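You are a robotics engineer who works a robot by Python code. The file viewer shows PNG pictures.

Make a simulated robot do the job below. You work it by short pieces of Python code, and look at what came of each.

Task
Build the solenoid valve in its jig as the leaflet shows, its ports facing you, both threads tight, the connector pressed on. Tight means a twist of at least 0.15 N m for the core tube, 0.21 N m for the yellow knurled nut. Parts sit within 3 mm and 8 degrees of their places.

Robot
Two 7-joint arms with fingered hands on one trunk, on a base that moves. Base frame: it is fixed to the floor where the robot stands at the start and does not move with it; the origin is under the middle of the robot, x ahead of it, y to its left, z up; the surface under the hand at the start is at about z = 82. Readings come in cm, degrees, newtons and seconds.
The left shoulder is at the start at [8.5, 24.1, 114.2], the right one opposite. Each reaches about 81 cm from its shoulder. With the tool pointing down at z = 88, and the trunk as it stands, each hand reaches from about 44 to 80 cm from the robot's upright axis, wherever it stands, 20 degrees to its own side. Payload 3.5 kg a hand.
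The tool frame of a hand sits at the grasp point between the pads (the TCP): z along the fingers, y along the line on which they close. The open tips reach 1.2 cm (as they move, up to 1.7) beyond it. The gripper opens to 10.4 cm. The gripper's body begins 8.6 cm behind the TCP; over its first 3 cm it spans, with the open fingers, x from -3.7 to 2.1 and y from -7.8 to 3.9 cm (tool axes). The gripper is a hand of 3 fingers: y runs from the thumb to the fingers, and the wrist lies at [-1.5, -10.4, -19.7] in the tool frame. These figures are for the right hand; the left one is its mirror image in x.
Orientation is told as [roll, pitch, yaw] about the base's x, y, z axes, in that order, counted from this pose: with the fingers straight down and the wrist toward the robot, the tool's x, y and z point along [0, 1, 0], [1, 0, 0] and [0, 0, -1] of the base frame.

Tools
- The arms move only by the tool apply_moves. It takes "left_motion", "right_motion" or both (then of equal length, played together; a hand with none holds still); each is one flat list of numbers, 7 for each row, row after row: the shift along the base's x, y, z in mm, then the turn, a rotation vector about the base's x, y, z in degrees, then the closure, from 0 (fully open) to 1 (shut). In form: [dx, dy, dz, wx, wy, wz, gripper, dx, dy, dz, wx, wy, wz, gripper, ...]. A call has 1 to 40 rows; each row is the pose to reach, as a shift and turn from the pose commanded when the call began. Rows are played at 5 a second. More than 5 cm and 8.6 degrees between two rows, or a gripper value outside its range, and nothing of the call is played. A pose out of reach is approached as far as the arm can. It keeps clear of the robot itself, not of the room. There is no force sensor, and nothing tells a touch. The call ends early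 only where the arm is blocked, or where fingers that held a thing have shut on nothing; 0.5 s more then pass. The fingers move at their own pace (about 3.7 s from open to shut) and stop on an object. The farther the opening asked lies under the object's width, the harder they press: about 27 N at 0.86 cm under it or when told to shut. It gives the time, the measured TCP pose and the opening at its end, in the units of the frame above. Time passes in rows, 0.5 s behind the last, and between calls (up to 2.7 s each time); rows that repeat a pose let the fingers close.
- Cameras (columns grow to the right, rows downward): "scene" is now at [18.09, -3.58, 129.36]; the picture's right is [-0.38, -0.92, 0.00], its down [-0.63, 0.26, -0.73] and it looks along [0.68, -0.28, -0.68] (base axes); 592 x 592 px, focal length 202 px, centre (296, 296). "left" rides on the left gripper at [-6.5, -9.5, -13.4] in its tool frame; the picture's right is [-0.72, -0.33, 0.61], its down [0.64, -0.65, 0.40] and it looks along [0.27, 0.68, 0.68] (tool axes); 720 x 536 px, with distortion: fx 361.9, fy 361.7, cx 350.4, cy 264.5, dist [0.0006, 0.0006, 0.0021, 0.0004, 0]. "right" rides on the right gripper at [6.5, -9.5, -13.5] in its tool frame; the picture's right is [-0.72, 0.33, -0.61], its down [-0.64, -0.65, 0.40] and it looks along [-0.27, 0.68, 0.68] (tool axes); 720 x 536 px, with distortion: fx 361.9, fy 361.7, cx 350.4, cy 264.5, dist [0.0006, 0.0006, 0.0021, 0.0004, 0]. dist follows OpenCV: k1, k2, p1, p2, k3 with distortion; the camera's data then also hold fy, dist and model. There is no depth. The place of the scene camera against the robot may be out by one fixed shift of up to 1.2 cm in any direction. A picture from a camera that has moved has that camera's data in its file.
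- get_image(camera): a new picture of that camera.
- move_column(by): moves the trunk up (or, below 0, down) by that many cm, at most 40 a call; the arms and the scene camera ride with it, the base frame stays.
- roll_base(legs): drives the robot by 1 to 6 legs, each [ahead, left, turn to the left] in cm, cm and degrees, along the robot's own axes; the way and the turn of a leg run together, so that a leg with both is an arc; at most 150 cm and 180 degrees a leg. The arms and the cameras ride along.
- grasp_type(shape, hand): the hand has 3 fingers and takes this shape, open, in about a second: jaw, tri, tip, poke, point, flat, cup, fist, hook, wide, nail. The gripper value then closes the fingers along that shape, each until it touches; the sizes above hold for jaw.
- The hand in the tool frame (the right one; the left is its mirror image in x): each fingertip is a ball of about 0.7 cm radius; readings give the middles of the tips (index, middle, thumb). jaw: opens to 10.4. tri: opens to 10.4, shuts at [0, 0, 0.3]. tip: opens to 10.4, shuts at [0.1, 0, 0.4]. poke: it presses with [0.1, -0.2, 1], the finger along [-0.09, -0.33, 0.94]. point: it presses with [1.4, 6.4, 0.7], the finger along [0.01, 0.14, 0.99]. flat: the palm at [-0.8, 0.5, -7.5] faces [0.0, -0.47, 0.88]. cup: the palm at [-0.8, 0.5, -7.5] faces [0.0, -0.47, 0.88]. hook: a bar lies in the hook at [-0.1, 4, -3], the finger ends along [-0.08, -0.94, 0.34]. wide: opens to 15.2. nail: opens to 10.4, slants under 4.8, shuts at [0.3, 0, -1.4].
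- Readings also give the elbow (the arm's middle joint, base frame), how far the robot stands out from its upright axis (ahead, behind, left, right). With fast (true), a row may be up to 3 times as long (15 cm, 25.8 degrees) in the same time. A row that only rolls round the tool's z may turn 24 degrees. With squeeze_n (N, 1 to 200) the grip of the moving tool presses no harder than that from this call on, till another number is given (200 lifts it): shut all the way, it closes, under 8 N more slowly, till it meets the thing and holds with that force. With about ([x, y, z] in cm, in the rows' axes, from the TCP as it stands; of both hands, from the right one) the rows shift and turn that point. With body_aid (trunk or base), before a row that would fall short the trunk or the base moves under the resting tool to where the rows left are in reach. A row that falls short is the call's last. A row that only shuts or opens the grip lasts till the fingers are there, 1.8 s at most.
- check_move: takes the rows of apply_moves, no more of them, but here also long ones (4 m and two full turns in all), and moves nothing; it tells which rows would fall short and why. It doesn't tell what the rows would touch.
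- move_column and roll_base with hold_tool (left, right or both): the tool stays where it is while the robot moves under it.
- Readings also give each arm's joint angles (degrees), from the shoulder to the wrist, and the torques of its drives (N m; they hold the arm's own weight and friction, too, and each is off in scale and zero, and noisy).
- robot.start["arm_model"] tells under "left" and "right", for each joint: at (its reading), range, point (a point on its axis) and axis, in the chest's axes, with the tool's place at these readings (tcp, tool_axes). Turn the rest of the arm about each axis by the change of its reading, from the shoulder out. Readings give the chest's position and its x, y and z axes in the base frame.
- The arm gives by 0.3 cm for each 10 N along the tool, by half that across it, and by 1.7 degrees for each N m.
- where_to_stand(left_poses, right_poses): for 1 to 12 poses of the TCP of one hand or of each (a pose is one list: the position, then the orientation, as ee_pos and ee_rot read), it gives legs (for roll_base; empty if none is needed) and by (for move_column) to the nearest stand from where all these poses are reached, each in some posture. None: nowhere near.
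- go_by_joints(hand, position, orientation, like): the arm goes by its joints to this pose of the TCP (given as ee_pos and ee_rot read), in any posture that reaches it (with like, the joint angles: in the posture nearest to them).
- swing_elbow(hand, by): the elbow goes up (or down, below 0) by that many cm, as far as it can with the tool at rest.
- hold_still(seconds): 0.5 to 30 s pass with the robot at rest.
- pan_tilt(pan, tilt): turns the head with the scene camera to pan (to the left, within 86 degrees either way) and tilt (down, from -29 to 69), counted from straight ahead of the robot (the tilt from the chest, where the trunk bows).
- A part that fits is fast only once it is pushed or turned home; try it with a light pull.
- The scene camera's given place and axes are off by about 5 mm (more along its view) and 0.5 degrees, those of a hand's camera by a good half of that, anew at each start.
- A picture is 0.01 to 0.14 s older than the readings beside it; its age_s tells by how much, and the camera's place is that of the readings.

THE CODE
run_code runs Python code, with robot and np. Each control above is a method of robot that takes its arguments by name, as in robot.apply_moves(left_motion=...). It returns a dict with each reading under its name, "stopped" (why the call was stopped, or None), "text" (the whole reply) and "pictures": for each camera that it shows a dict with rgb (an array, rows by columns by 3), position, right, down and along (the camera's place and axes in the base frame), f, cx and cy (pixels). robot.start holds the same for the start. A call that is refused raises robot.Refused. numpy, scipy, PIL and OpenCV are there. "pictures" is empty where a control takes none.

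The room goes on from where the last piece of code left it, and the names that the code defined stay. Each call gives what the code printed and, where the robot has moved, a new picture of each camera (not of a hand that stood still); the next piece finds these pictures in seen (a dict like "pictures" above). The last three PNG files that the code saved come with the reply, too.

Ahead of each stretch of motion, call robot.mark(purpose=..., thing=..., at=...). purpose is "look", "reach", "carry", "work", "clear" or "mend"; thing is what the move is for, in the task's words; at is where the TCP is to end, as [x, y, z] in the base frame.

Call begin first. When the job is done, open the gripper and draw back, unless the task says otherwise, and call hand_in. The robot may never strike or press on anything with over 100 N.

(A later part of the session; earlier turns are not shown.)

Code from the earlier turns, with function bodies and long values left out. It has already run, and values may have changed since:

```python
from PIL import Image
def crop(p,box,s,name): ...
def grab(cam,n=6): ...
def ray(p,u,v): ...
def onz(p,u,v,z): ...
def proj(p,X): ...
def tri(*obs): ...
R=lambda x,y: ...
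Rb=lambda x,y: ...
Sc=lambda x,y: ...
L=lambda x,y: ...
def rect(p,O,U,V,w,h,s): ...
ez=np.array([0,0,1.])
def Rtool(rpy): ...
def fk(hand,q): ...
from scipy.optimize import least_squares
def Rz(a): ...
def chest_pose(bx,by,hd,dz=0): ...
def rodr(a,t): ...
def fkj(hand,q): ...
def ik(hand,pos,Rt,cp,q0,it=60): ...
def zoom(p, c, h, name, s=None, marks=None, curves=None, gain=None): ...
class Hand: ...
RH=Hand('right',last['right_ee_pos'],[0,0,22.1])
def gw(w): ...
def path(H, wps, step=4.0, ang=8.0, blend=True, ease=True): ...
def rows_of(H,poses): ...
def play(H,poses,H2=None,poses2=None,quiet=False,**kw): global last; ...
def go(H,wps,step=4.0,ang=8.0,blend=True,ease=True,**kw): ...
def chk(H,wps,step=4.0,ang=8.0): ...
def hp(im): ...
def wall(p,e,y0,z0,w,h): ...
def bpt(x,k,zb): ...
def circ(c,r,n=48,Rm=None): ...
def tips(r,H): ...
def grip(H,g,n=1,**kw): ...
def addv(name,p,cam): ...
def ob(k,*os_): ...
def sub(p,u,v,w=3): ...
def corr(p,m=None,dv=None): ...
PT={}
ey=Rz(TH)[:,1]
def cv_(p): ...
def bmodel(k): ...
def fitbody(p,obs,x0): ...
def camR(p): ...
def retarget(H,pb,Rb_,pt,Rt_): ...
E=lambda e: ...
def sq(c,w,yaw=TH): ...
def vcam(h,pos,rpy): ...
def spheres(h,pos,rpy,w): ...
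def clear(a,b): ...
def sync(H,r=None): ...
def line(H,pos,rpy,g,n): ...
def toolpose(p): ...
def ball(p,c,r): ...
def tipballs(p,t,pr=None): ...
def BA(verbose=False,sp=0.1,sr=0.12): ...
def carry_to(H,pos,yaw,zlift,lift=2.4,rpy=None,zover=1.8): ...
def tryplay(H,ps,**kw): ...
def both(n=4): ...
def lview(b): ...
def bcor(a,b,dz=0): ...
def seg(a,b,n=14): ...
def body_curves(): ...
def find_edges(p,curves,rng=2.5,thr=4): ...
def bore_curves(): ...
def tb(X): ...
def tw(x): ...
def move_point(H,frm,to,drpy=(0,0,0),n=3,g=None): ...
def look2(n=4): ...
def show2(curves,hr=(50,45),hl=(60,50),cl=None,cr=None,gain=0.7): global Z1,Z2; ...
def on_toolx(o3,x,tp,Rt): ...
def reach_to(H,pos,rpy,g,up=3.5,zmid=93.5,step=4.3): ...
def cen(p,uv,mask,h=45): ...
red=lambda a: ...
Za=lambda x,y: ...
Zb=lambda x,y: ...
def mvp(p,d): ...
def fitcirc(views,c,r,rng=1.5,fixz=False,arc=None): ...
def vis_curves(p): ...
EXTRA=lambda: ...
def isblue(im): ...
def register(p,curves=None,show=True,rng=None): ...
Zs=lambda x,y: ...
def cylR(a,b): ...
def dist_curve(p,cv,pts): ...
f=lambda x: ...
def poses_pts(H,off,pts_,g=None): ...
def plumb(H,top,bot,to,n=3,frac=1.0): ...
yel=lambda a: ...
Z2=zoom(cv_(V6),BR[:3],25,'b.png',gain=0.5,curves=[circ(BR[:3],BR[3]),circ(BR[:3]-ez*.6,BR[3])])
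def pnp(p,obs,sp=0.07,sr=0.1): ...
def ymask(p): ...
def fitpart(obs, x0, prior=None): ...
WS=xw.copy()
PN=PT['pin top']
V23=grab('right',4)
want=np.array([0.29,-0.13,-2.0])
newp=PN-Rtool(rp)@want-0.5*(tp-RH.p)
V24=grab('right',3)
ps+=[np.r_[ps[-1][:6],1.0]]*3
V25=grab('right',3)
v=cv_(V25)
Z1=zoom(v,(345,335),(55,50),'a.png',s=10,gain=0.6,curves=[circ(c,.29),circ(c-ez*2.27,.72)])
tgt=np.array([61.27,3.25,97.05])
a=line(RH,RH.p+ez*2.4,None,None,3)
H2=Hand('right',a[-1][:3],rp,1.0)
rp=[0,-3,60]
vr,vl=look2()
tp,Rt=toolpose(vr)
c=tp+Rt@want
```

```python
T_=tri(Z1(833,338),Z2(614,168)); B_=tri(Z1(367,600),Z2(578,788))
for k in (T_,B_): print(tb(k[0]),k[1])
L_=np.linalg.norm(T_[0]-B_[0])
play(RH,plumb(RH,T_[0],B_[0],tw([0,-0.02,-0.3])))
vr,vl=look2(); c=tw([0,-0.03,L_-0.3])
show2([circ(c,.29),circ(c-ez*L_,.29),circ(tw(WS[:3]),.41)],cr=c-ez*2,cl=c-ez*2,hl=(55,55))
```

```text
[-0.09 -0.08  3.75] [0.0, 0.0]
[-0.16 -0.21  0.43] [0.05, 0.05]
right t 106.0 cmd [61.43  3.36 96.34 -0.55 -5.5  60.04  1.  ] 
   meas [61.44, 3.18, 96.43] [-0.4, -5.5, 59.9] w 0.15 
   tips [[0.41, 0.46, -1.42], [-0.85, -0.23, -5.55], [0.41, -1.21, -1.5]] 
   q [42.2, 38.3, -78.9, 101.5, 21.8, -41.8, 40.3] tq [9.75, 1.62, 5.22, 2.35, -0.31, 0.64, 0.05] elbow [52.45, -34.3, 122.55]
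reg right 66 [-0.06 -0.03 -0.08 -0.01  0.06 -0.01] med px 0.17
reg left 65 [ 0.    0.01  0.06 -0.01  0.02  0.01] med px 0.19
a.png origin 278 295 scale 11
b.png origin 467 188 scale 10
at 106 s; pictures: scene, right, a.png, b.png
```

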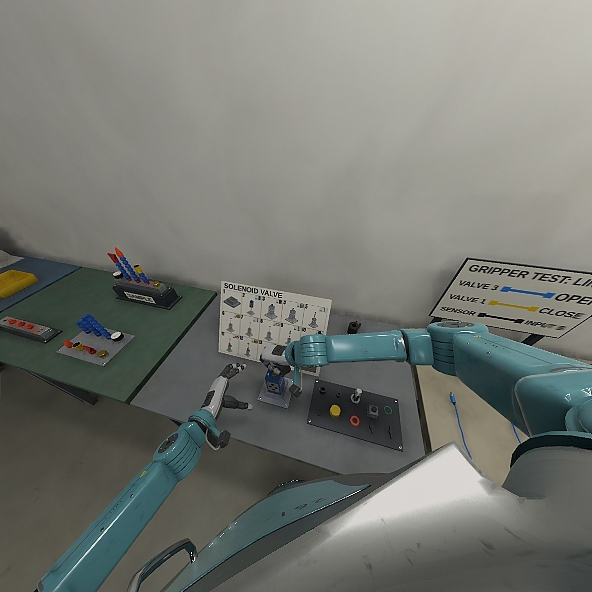

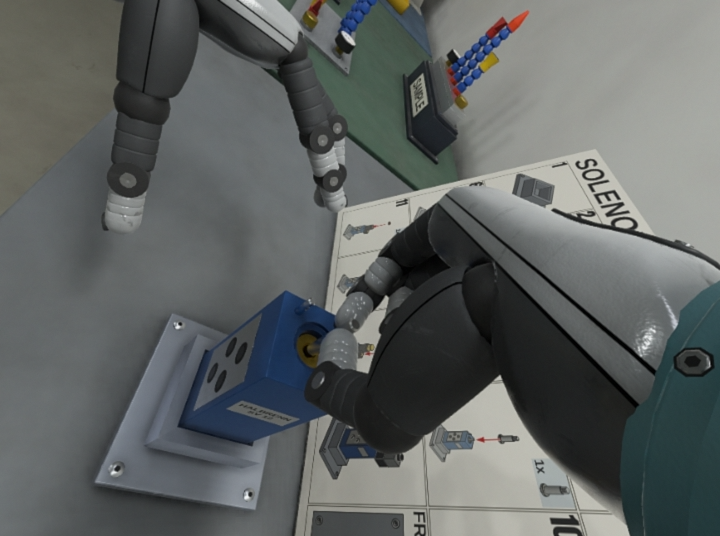

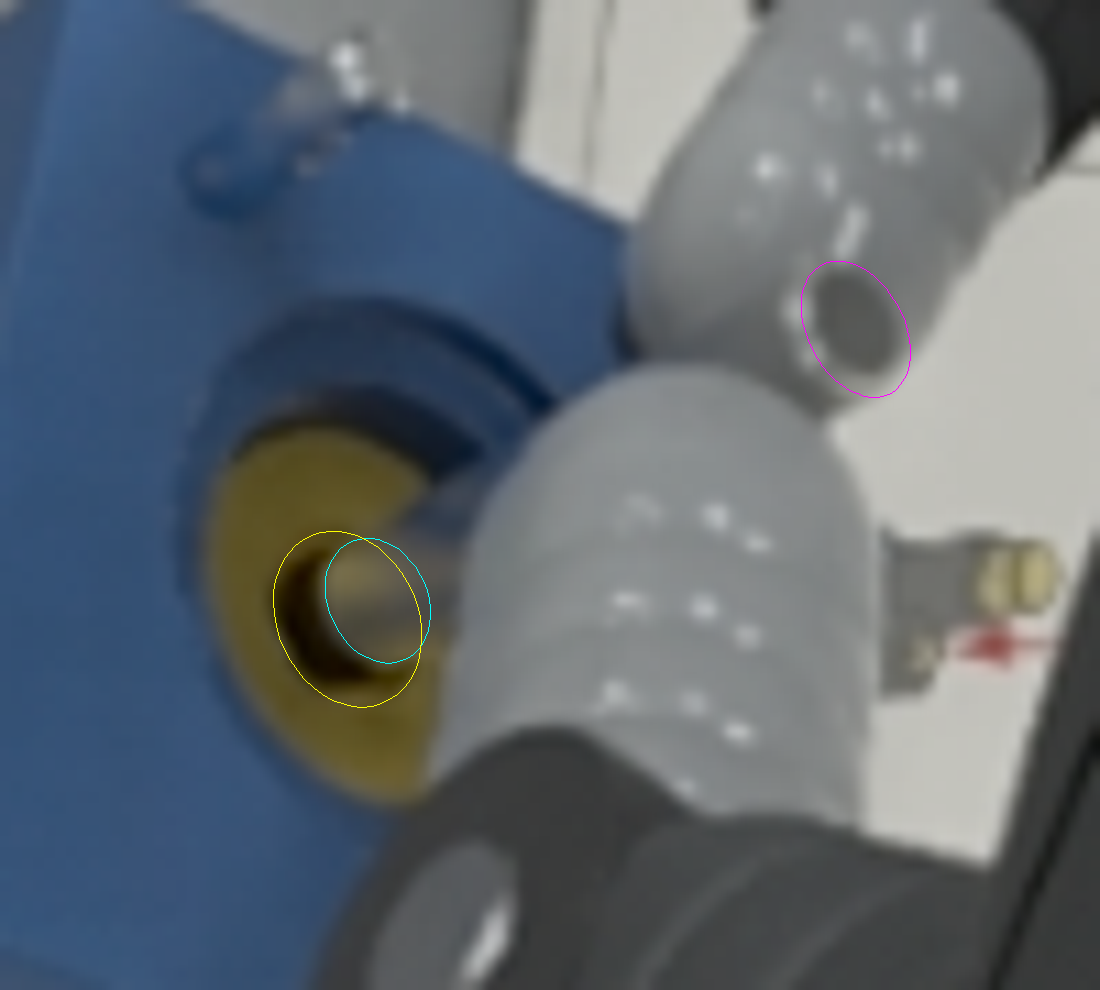

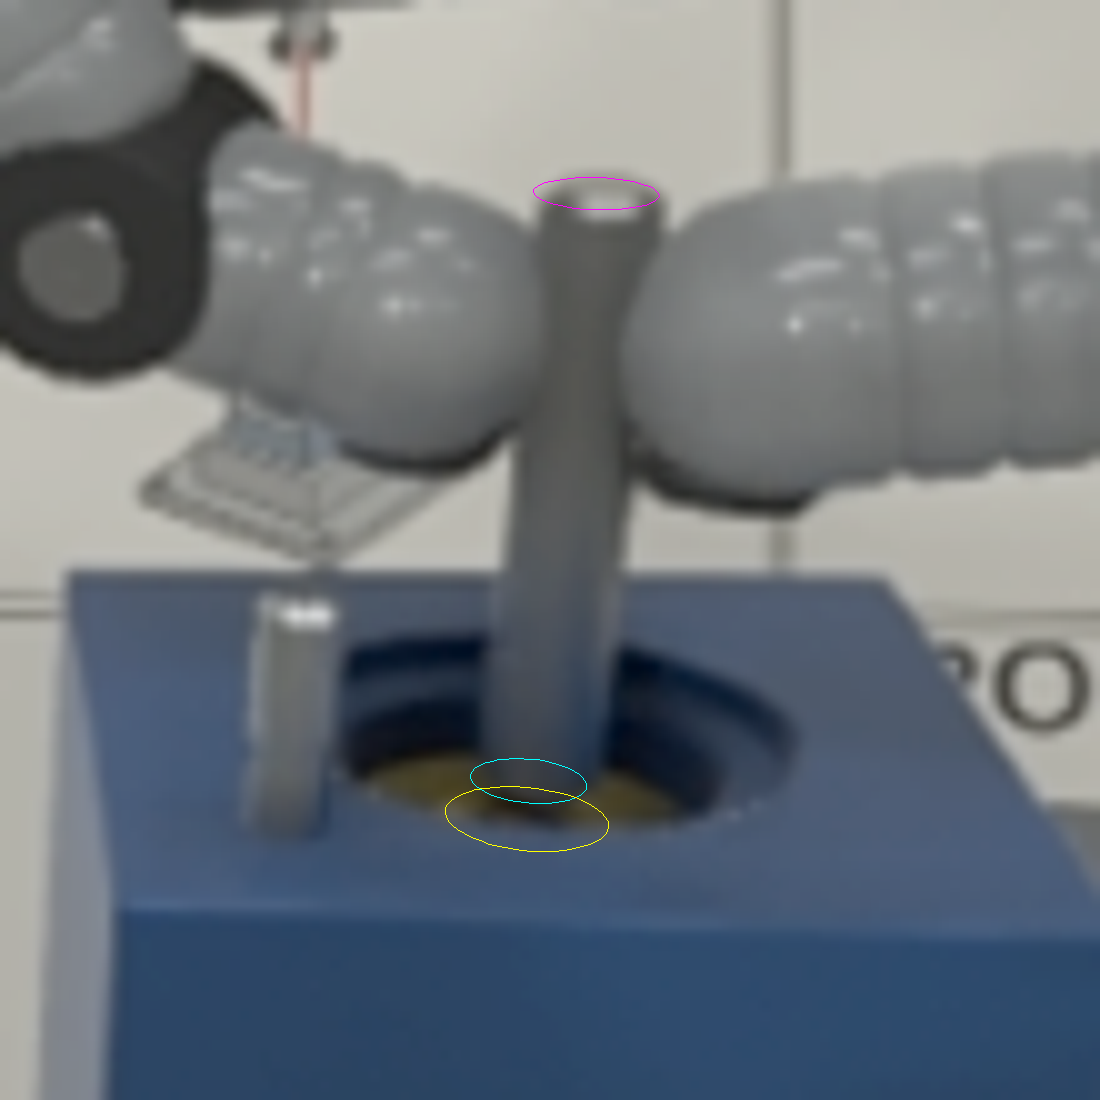

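```python
import inspect
print(RH.p,RH.rpy(),RH.g)
```

```text
[61.43  3.36 96.34] [-0.55 -5.5  60.04] 1.0
at 106 s; pictures: none, as the robot has not moved
```

```python
robot.mark(purpose='carry',thing='push pin',at=list(RH.p+ey*0.05-ez*1.1))
p0=RH.p.copy()
ps=line(RH,p0+ey*0.05-ez*0.05,None,None,1)
q=ps[-1]
for dz in (0.25,0.5,0.75):
    a=q.copy(); a[2]=p0[2]-dz; ps.append(a)
play(RH,ps)
vr,vl=look2()
cs=[circ(tw([0,-0.0,z]),0.29) for z in (-0.55,0.5,1.5,2.25)]
show2(cs)
```

```text
right t 107.0 cmd [61.45  3.4  95.59 -0.55 -5.5  60.04  1.  ] 
   meas [61.35, 3.41, 95.72] [-0.3, -5.7, 60.0] w 0.1 
   tips [[0.41, 0.46, -1.42], [-0.85, -0.23, -5.55], [0.16, -1.21, -1.49]] 
   q [41.5, 37.7, -78.9, 100.1, 21.0, -40.7, 40.3] tq [9.57, 1.09, 4.58, 2.19, -0.32, 0.64, -0.02] elbow [52.41, -34.48, 122.16]
reg right 56 [ 0.01  0.03 -0.11  0.    0.05 -0.04] med px 0.17
reg left 61 [ 0.01  0.01  0.06 -0.01  0.01  0.  ] med px 0.19
a.png origin 268 302 scale 11
b.png origin 458 220 scale 10
at 107 s; pictures: scene, right, a.png, b.png
```

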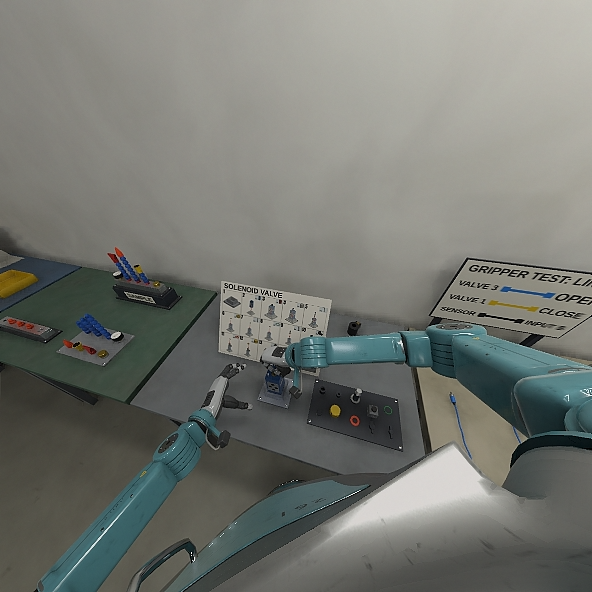

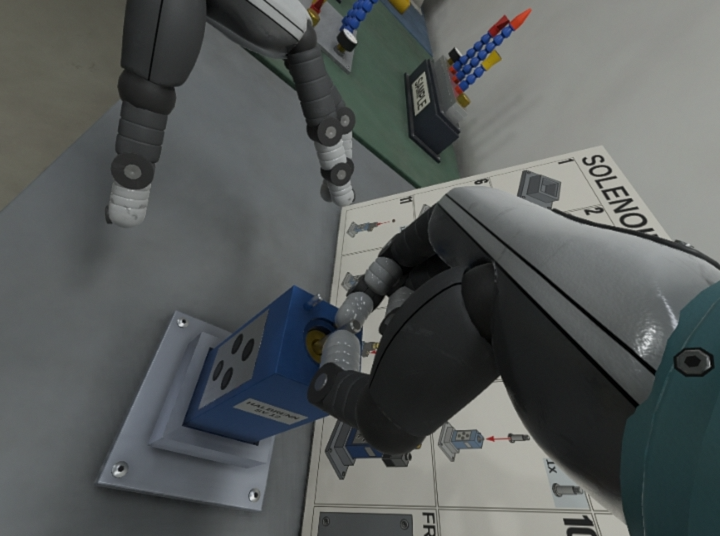

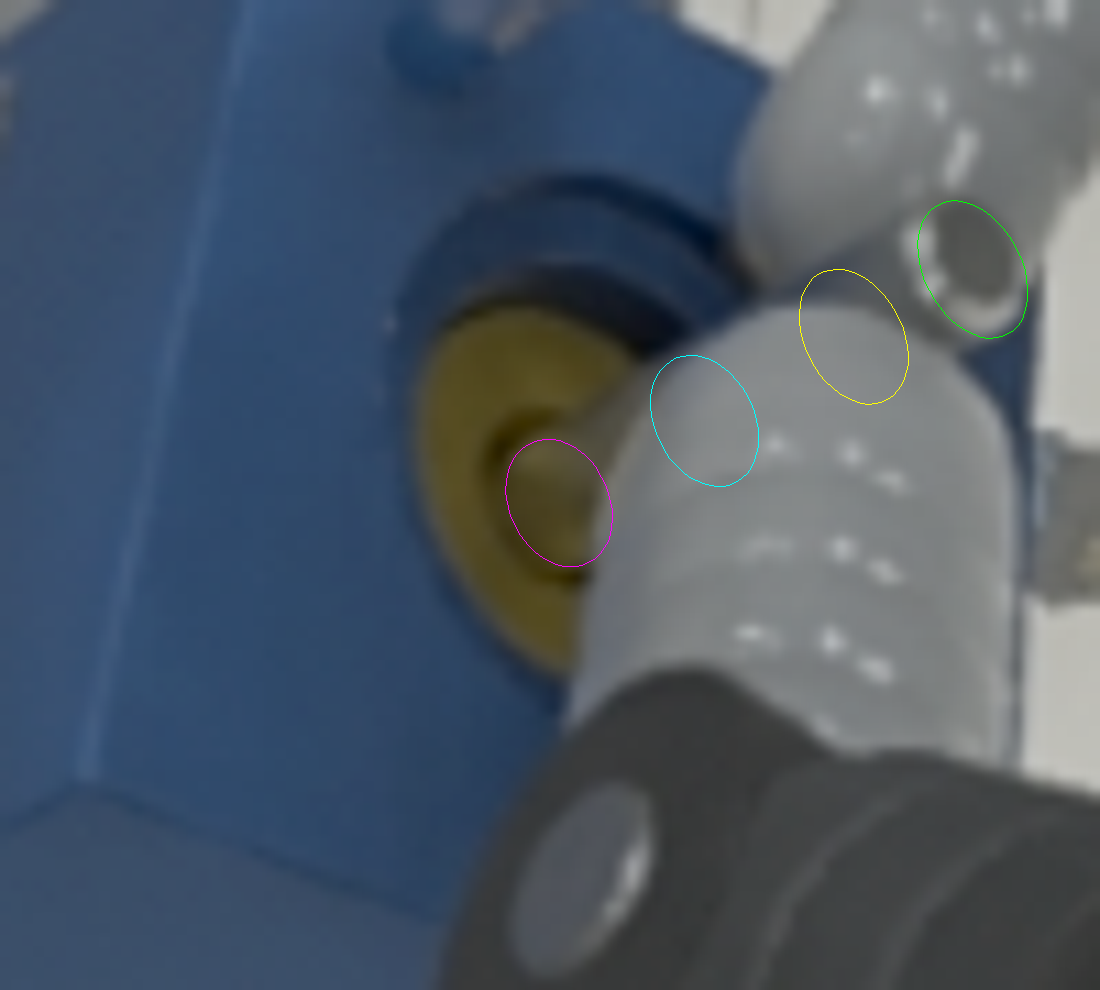

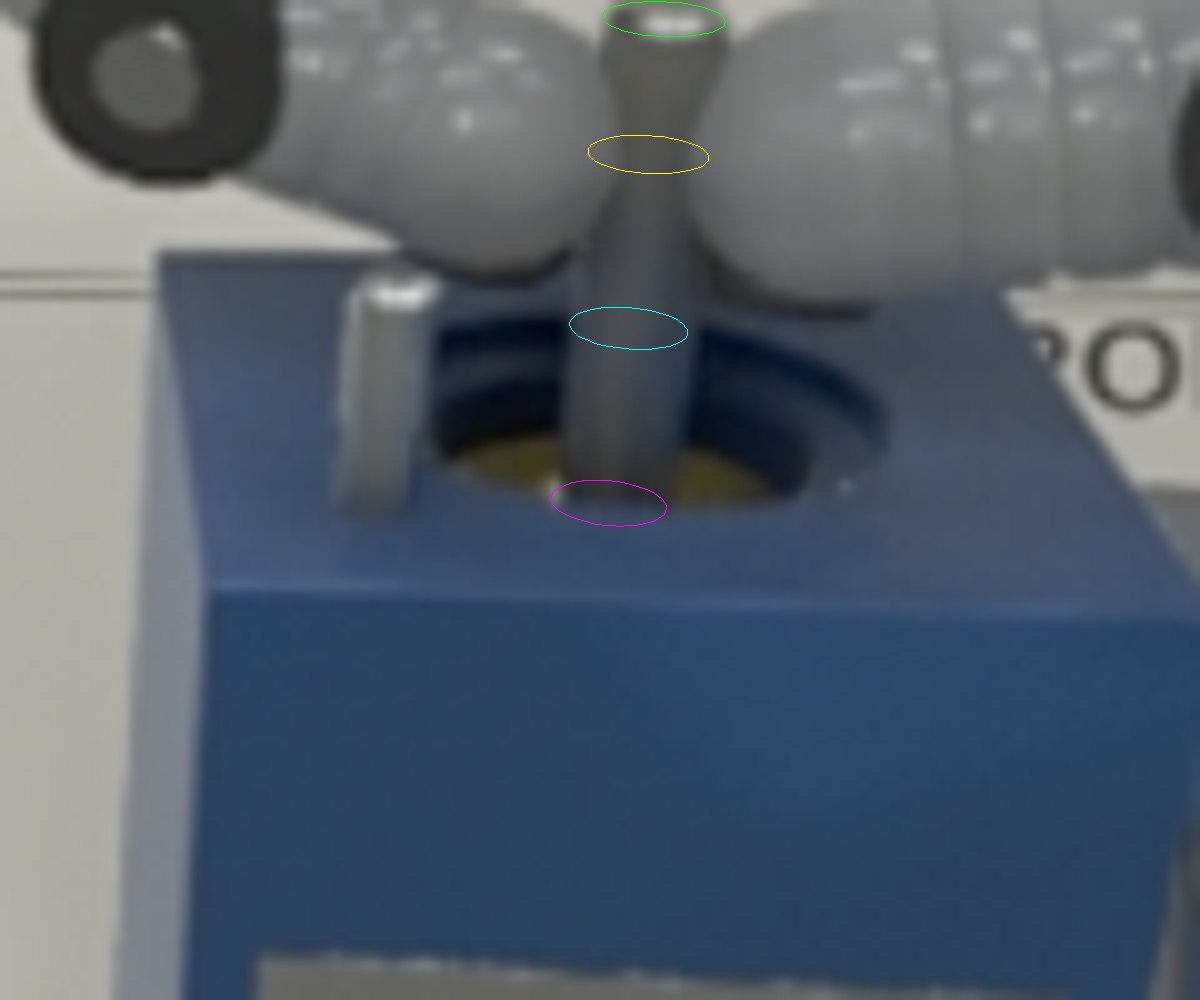

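```python
ps=line(RH,RH.p-ez*0.4,None,None,2)
play(RH,ps,quiet=True)
robot.mark(purpose='clear',thing='push pin',at=list(RH.p+ez*3.5))
grip(RH,0.82,1,quiet=True)
play(RH,line(RH,RH.p+ez*3.5,None,None,3))
vr,vl=look2()
cs=[circ(tw([0,-0.0,z]),0.29) for z in (-0.55,0.5,1.85)]
show2(cs)
```

```text
right t 110.3 cmd [61.45  3.4  98.69 -0.55 -5.5  60.04  0.82] 
   meas [61.6, 3.41, 98.75] [-0.3, -5.7, 59.9] w 1.92 
   tips [[0.27, 1.68, -1.42], [-0.93, -0.37, -4.7], [0.24, -1.8, -1.47]] 
   q [43.8, 39.3, -77.9, 104.9, 24.0, -44.9, 39.7] tq [10.19, 1.45, 4.57, 2.08, -0.23, 0.62, -0.03] elbow [52.68, -34.92, 123.66]
reg right 88 [-0.01 -0.02 -0.04  0.01  0.04 -0.01] med px 0.1
reg left 73 [ 0.01  0.01  0.05 -0.    0.02  0.01] med px 0.19
a.png origin 234 322 scale 11
b.png origin 458 219 scale 10
at 110 s; pictures: scene, right, a.png, b.png
```

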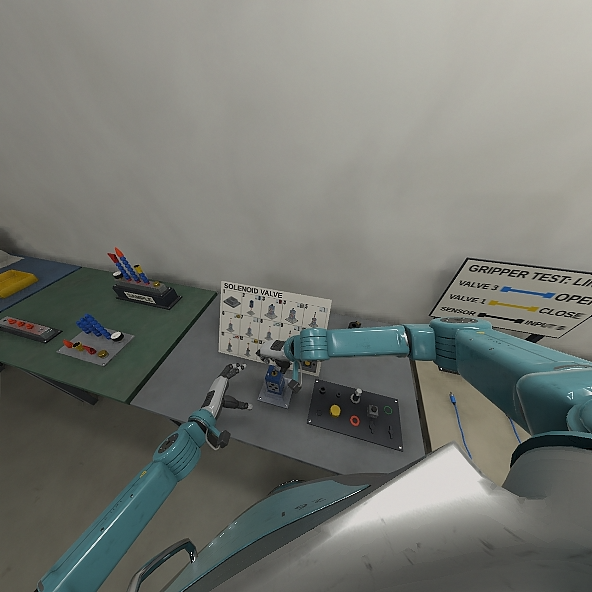

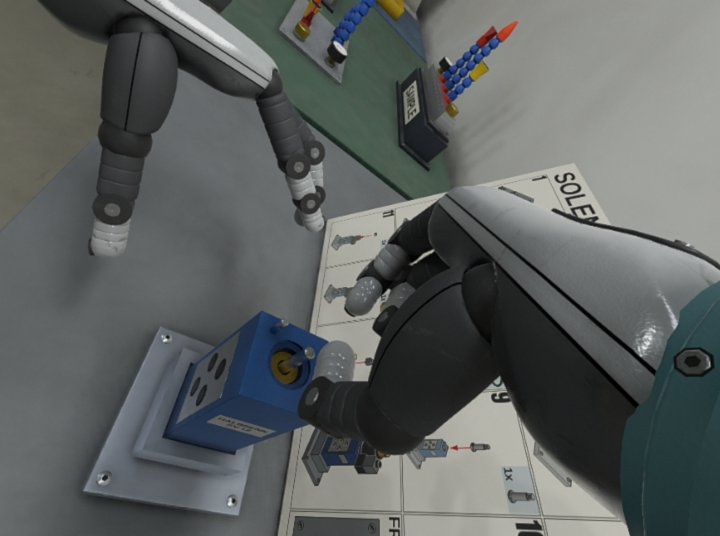

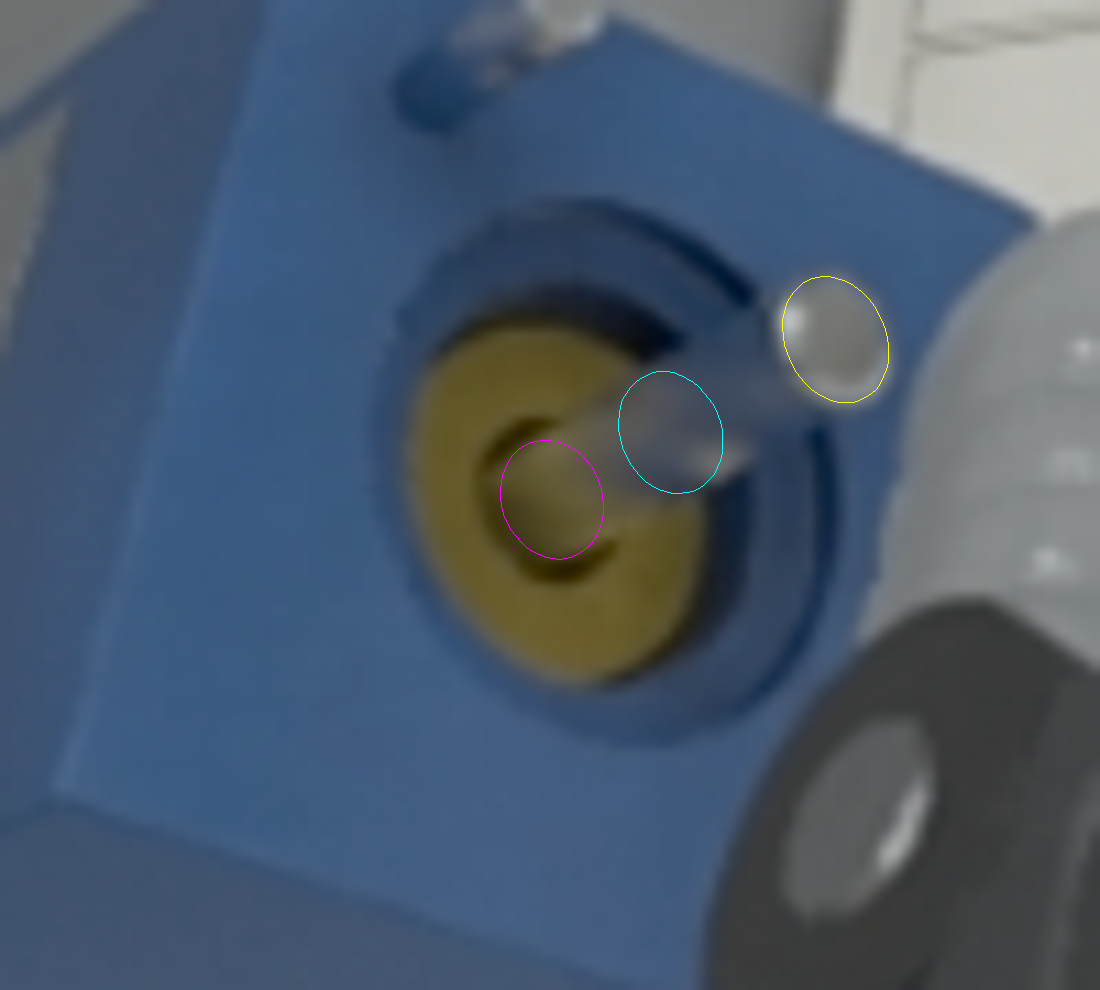

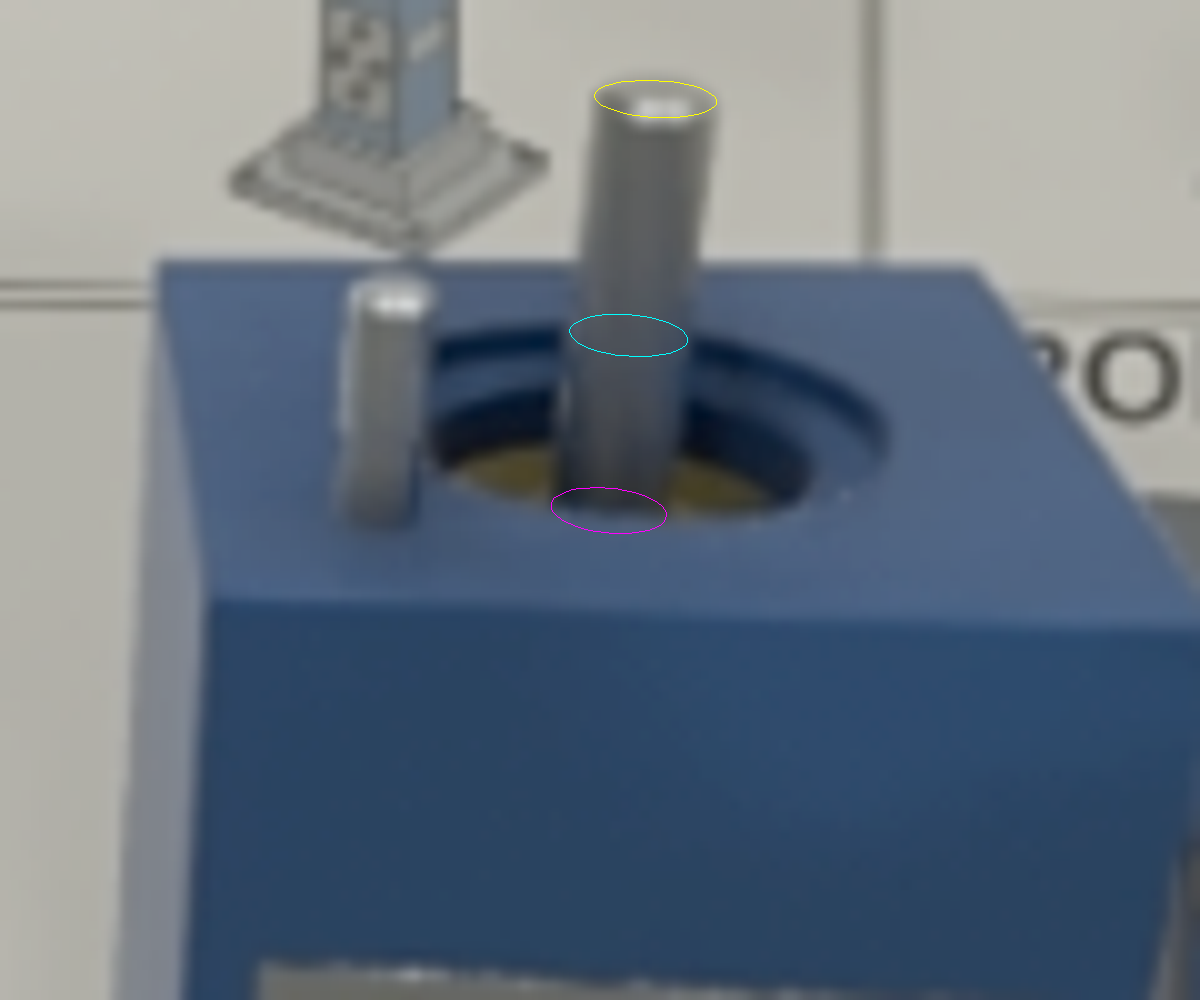

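```python
print(PT)
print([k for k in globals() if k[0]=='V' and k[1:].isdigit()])
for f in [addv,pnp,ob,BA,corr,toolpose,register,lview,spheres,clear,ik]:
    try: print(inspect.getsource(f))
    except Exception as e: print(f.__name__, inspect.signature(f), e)
Image.fromarray(vl['rgb']).resize((1440,1072),Image.BICUBIC).save('c.png')
ims=[]
for k in [k for k in globals() if k[0]=='V' and k[1:].isdigit()]:
    v=globals()[k]
    try:
        uv=proj(cv_(v),PT['oring'])[0]; d=(np.array(PT['oring'])-v['position'])@v['along']
        print(k,uv.round(),round(d,1))
    except Exception as e: print(k,e)
```

```text
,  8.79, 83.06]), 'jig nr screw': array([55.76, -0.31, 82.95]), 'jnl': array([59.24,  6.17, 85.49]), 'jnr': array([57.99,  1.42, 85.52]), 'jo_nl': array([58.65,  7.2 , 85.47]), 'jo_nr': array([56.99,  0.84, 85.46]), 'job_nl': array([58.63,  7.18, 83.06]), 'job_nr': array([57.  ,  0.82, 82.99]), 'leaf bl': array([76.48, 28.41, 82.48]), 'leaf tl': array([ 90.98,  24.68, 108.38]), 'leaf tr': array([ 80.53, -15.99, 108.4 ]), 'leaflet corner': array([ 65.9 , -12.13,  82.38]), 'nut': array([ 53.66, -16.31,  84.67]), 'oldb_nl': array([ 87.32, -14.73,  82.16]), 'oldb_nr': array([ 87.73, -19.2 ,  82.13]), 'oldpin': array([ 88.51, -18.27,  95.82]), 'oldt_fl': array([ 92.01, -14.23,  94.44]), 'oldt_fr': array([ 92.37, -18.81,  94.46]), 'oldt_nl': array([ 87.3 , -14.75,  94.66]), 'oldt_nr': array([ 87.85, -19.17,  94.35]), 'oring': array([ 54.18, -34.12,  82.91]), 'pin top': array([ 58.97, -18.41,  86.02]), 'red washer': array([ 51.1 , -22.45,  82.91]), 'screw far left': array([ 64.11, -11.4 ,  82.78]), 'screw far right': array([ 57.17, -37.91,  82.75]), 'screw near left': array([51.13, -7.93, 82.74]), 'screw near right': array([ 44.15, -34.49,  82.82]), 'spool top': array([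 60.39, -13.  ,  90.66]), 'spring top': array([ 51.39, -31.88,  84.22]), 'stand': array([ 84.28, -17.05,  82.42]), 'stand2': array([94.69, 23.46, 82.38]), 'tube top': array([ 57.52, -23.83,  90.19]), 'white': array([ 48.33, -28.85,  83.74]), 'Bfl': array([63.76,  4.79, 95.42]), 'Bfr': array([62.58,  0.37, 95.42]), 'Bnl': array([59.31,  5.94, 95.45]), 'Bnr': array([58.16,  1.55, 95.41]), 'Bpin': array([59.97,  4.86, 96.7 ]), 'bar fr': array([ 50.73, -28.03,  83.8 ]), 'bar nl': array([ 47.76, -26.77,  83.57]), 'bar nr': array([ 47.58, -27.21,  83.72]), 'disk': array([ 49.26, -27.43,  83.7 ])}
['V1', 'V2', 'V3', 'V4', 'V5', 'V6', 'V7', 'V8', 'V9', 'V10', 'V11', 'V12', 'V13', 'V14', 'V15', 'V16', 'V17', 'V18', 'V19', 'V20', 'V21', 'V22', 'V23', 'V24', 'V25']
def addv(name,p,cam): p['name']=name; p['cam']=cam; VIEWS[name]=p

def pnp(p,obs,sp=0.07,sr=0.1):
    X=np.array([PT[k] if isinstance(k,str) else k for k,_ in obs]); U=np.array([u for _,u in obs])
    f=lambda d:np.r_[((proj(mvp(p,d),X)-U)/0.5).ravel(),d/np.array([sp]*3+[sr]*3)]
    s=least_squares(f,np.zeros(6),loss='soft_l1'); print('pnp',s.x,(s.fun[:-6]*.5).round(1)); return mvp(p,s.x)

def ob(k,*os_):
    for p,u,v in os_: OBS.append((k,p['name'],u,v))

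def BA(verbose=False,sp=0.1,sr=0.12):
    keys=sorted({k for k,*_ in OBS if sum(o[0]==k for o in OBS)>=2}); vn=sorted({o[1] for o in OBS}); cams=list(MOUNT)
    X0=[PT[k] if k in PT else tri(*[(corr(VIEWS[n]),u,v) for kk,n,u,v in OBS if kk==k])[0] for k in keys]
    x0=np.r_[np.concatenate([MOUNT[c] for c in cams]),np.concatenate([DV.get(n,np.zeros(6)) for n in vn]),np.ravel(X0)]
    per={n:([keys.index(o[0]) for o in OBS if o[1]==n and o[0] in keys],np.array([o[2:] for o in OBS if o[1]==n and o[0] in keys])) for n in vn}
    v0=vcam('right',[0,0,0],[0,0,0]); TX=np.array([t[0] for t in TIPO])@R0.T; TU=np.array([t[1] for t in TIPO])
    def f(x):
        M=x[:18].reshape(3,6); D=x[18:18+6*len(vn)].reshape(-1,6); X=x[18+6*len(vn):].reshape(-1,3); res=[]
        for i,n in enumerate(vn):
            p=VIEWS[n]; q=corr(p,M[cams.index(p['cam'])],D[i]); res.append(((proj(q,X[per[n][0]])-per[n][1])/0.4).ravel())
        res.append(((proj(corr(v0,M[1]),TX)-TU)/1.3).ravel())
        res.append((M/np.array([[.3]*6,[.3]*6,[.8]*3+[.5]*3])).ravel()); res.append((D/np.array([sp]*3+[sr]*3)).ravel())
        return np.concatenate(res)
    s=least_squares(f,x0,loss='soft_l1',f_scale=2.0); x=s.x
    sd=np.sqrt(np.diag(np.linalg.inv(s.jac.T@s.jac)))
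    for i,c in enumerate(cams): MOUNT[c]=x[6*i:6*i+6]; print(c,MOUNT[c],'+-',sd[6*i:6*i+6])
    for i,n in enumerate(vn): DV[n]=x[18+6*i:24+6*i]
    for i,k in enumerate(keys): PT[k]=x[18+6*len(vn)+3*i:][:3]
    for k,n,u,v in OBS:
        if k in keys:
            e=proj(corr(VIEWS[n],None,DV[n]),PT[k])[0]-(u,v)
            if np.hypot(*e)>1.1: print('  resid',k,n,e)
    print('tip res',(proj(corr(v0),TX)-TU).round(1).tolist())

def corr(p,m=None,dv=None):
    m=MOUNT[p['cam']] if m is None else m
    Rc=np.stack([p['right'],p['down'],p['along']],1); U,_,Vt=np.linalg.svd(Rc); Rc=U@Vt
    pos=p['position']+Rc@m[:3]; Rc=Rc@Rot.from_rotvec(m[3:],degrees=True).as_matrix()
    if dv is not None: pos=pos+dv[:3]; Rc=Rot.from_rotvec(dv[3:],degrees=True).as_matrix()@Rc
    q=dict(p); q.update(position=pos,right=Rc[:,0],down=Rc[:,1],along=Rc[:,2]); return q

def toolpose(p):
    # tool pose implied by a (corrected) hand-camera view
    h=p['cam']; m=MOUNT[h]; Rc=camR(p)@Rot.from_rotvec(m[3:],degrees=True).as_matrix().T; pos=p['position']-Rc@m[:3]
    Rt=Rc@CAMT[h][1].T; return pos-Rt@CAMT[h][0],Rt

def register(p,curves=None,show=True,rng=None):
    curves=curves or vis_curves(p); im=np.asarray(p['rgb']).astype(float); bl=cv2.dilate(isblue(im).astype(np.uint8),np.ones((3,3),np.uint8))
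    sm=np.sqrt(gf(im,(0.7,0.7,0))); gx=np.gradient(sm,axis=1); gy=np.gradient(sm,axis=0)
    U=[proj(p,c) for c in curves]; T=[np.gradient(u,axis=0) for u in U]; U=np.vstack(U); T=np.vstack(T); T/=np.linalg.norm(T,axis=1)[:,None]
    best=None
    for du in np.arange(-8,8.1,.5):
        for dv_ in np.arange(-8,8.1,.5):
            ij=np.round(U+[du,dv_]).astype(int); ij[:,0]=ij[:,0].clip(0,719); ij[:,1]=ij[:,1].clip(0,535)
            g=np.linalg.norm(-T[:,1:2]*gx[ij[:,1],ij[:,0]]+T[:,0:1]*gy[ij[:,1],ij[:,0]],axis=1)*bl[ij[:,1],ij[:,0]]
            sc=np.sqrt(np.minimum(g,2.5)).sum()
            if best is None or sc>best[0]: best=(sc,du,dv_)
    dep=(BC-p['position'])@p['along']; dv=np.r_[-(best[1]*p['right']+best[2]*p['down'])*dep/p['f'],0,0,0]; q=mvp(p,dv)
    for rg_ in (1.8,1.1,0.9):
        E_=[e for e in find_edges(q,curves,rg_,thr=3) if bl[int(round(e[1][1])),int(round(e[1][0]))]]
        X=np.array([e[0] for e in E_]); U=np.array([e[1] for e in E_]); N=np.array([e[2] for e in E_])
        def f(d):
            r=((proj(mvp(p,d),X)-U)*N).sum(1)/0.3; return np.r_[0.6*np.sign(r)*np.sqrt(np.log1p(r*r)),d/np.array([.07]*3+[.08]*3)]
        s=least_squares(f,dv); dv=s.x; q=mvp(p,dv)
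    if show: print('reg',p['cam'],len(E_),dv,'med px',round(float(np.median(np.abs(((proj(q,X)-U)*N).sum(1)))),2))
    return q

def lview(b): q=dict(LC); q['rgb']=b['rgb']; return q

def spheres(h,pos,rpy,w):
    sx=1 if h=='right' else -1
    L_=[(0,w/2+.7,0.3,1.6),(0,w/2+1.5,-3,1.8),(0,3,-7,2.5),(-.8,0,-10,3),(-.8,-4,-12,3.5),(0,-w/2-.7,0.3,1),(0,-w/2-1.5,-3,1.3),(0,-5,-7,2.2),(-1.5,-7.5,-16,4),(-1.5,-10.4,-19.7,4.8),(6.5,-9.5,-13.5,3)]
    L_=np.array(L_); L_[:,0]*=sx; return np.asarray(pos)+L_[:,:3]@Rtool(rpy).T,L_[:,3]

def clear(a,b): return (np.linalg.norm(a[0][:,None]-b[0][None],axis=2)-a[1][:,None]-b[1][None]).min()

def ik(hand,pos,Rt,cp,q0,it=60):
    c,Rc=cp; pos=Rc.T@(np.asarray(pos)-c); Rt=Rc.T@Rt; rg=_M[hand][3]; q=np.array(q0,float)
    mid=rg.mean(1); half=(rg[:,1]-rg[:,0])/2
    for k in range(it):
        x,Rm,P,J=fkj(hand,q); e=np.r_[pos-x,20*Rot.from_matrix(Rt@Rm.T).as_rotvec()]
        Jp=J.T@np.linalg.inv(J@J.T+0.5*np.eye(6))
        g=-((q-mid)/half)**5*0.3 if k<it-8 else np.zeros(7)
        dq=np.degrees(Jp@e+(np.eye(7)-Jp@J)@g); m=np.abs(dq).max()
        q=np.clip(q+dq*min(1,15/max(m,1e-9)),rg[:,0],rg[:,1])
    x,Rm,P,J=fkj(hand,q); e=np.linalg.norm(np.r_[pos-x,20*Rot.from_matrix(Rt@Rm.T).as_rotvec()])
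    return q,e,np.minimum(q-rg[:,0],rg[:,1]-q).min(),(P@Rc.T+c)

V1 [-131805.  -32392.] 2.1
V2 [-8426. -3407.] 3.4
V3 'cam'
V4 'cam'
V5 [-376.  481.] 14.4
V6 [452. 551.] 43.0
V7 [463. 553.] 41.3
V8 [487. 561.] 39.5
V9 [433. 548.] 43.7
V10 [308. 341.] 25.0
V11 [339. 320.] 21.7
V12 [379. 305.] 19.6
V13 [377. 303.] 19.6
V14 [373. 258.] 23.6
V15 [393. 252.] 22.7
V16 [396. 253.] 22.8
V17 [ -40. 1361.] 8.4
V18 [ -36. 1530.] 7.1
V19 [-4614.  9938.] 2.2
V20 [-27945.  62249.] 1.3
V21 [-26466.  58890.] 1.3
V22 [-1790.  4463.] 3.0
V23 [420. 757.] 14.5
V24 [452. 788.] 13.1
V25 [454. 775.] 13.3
at 110 s; pictures: c.png
```

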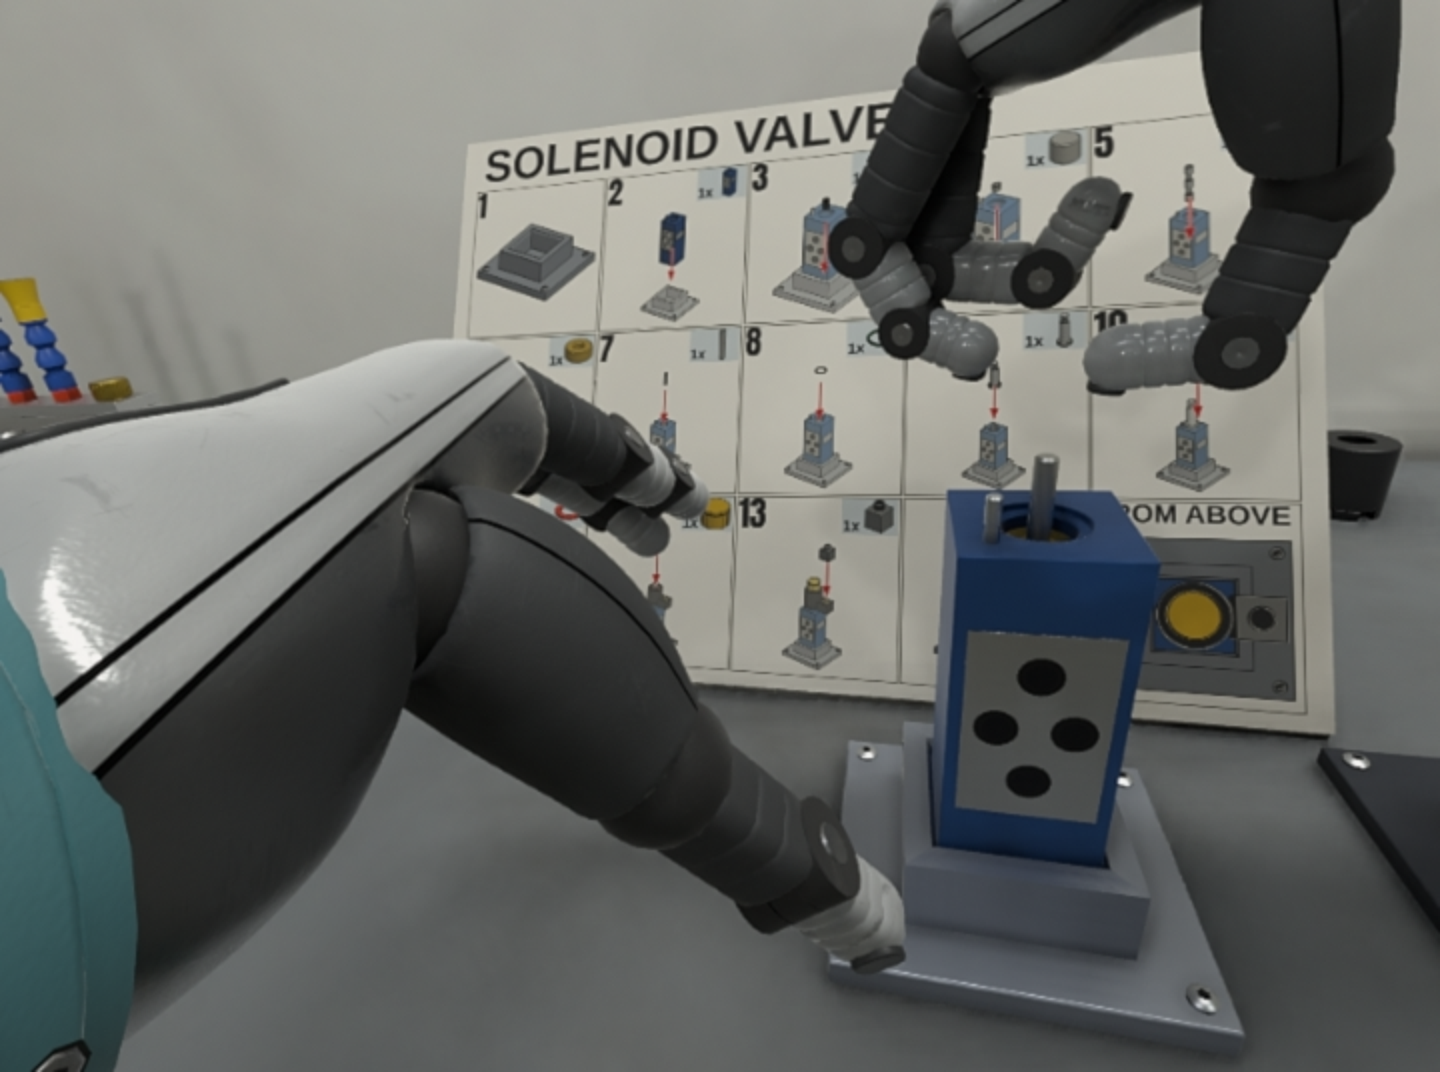

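```python
OR=np.array(PT['oring']); rpy=[0,-0.5,30]
Rt=Rtool(rpy); tgt=OR-Rt@np.array([0.27,-0.1,0]); tgt[2]=83.6
robot.mark(purpose='reach',thing='green O-ring',at=list(tgt-ez*1.5))
g=gw(3.6)
e0=RH.rpy(); e1=np.array(rpy,float); p0=RH.p
p2=p0+(tgt-p0)*0.25; p2[2]=99.0
p3=p0+(tgt-p0)*0.95; p3[2]=93.0
ps=path(RH,[(p2,e0+(e1-e0)*.25,g),(p3,e1,g),(tgt+ez*2,e1,g),(tgt,e1,g)],step=4.3)
for q in ps: print(q.round(1), round(np.linalg.norm(q[:2]-PT['tube top'][:2]),1))
tryplay(RH,ps)
V26=grab('right',5); addv('V26',V26,'right')
v=cv_(V26)
Z=zoom(v,OR,(70,60),'a.png',s=8,curves=[circ(OR,1.2)],gain=0.7)
```

```text
[61.   1.2 98.8 -0.5 -5.2 58.3  0.8] 25.3
[60.3 -2.7 98.9 -0.5 -4.7 55.2  0.7] 21.3
[59.6 -6.6 98.7 -0.4 -4.2 52.   0.7] 17.4
[ 58.9 -10.4  98.   -0.3  -3.6  48.8   0.7] 13.5
[ 58.1 -14.3  97.1  -0.3  -3.1  45.5   0.7] 9.6
[ 57.4 -18.1  96.3  -0.2  -2.5  42.2   0.7] 5.7
[ 56.7 -21.9  95.4  -0.2  -2.   39.    0.7] 2.1
[ 56.  -25.8  94.5  -0.1  -1.4  35.7   0.7] 2.5
[ 55.3 -29.6  93.6  -0.   -0.9  32.4   0.7] 6.2
[ 54.8 -32.4  91.7  -0.   -0.6  30.3   0.7] 9.0
[ 54.5 -33.7  88.1   0.   -0.5  30.    0.7] 10.3
[ 54.4 -34.3  85.    0.   -0.5  30.    0.7] 10.9
[ 54.4 -34.3  83.6   0.   -0.5  30.    0.7] 10.9
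right t 113.3 cmd [ 54.4  -34.31  83.6    0.    -0.5   30.     0.65] 
   meas [54.08, -34.31, 83.58] [0.3, -0.8, 30.4] w 3.65 
   tips [[0.17, 2.56, -1.41], [-0.93, -0.37, -4.7], [0.22, -2.64, -1.51]] 
   q [-5.6, 70.1, -65.2, 93.5, -57.5, -23.4, 128.1] tq [2.2, 9.12, 1.78, 0.78, -0.13, -0.38, -0.01] elbow [40.3, -51.41, 129.04]
a.png origin 255 278 scale 8
at 113 s; pictures: scene, right, a.png
```

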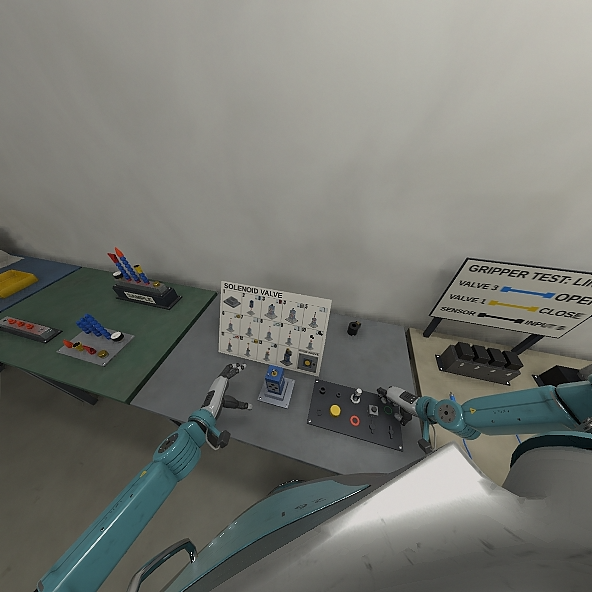

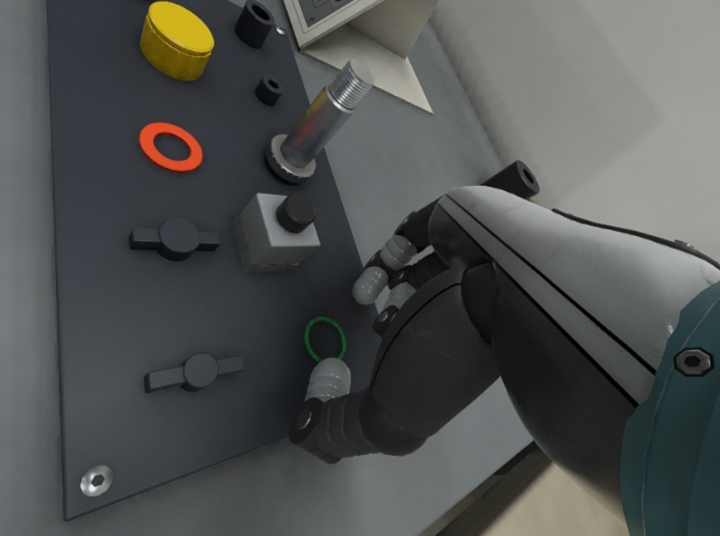

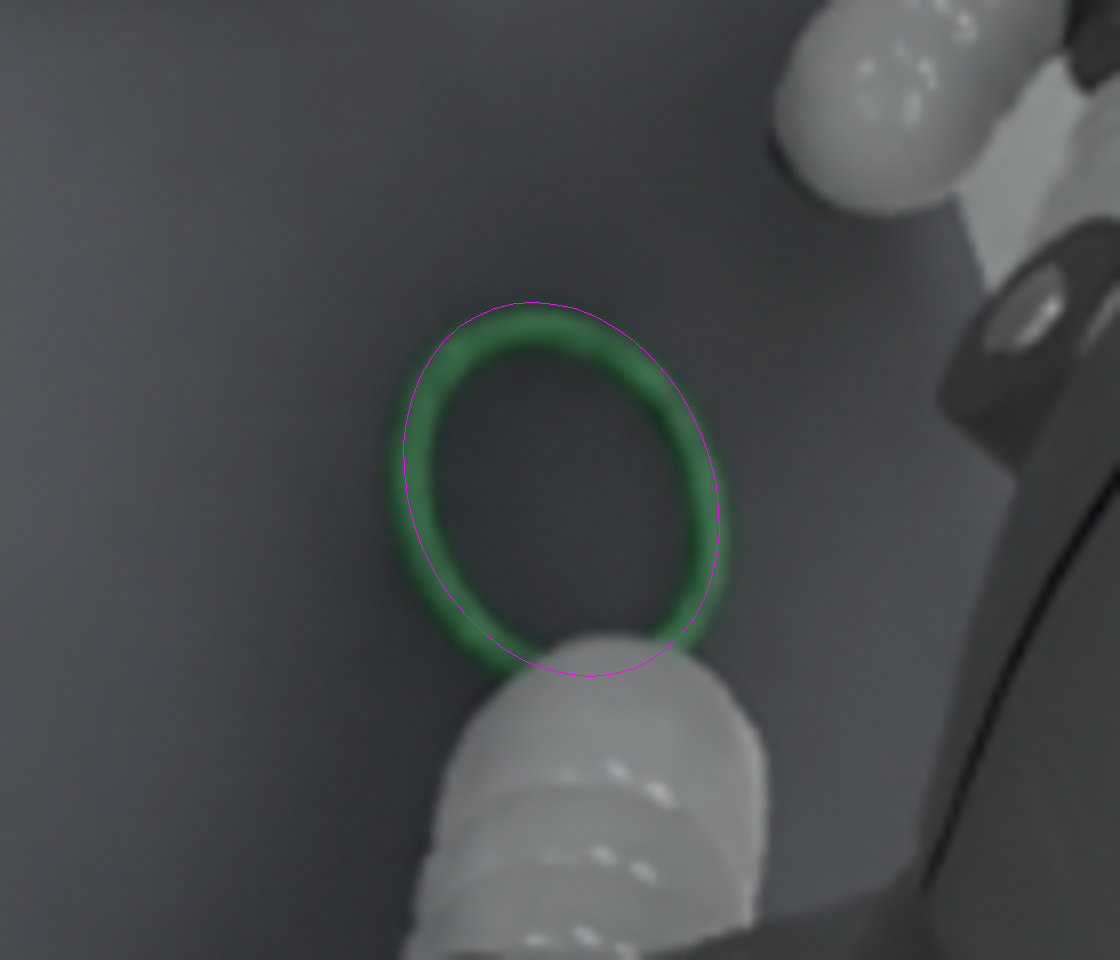

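```python
def greenpts(v,c,h=45):
    uv=proj(v,c)[0]; a=v['rgb'].astype(float); gsc=a[...,1]-(a[...,0]+a[...,2])/2
    yy,xx=np.nonzero((gsc>12)&(a[...,1]>a[...,2]+5)&(a[...,1]>a[...,0]+12)); m=(abs(xx-uv[0])<h)&(abs(yy-uv[1])<h); return np.c_[xx[m],yy[m]].astype(float),gsc[yy[m],xx[m]]
U,w=greenpts(v,OR)
X=np.array([onz(v,*u,82.9) for u in U])
s=least_squares(lambda y:(np.linalg.norm(X[:,:2]-y[:2],axis=1)-y[2]),[*OR[:2],1.1]); print(s.x,s.fun.std())
tp,Rt=toolpose(v); print(tp,(np.r_[s.x[:2],82.9]-tp)@Rt, proj(v,PT['screw near right']))
OR2=np.r_[s.x[:2],82.9]
TT=np.array(PT['tube top'])
Z=zoom(v,(320,120),(70,70),'a.png',s=8,curves=[circ(TT,0.75)],gain=0.7)
Z2=zoom(v,(280,230),(55,50),'b.png',s=10,gain=0.6)
Z3=zoom(v,(96,480),(30,30),'c.png',s=10,gain=0.9,marks=[PT['screw near right']])
```

```text
[ 54.13 -34.2    1.14] 0.0938365289981086
[ 54.05 -34.39  83.66] [0.12 0.16 0.76] [[ 99.01 477.39]]
a.png origin 250 50 scale 8
b.png origin 225 180 scale 10
c.png origin 66 450 scale 10
at 113 s; pictures: a.png, b.png, c.png
```

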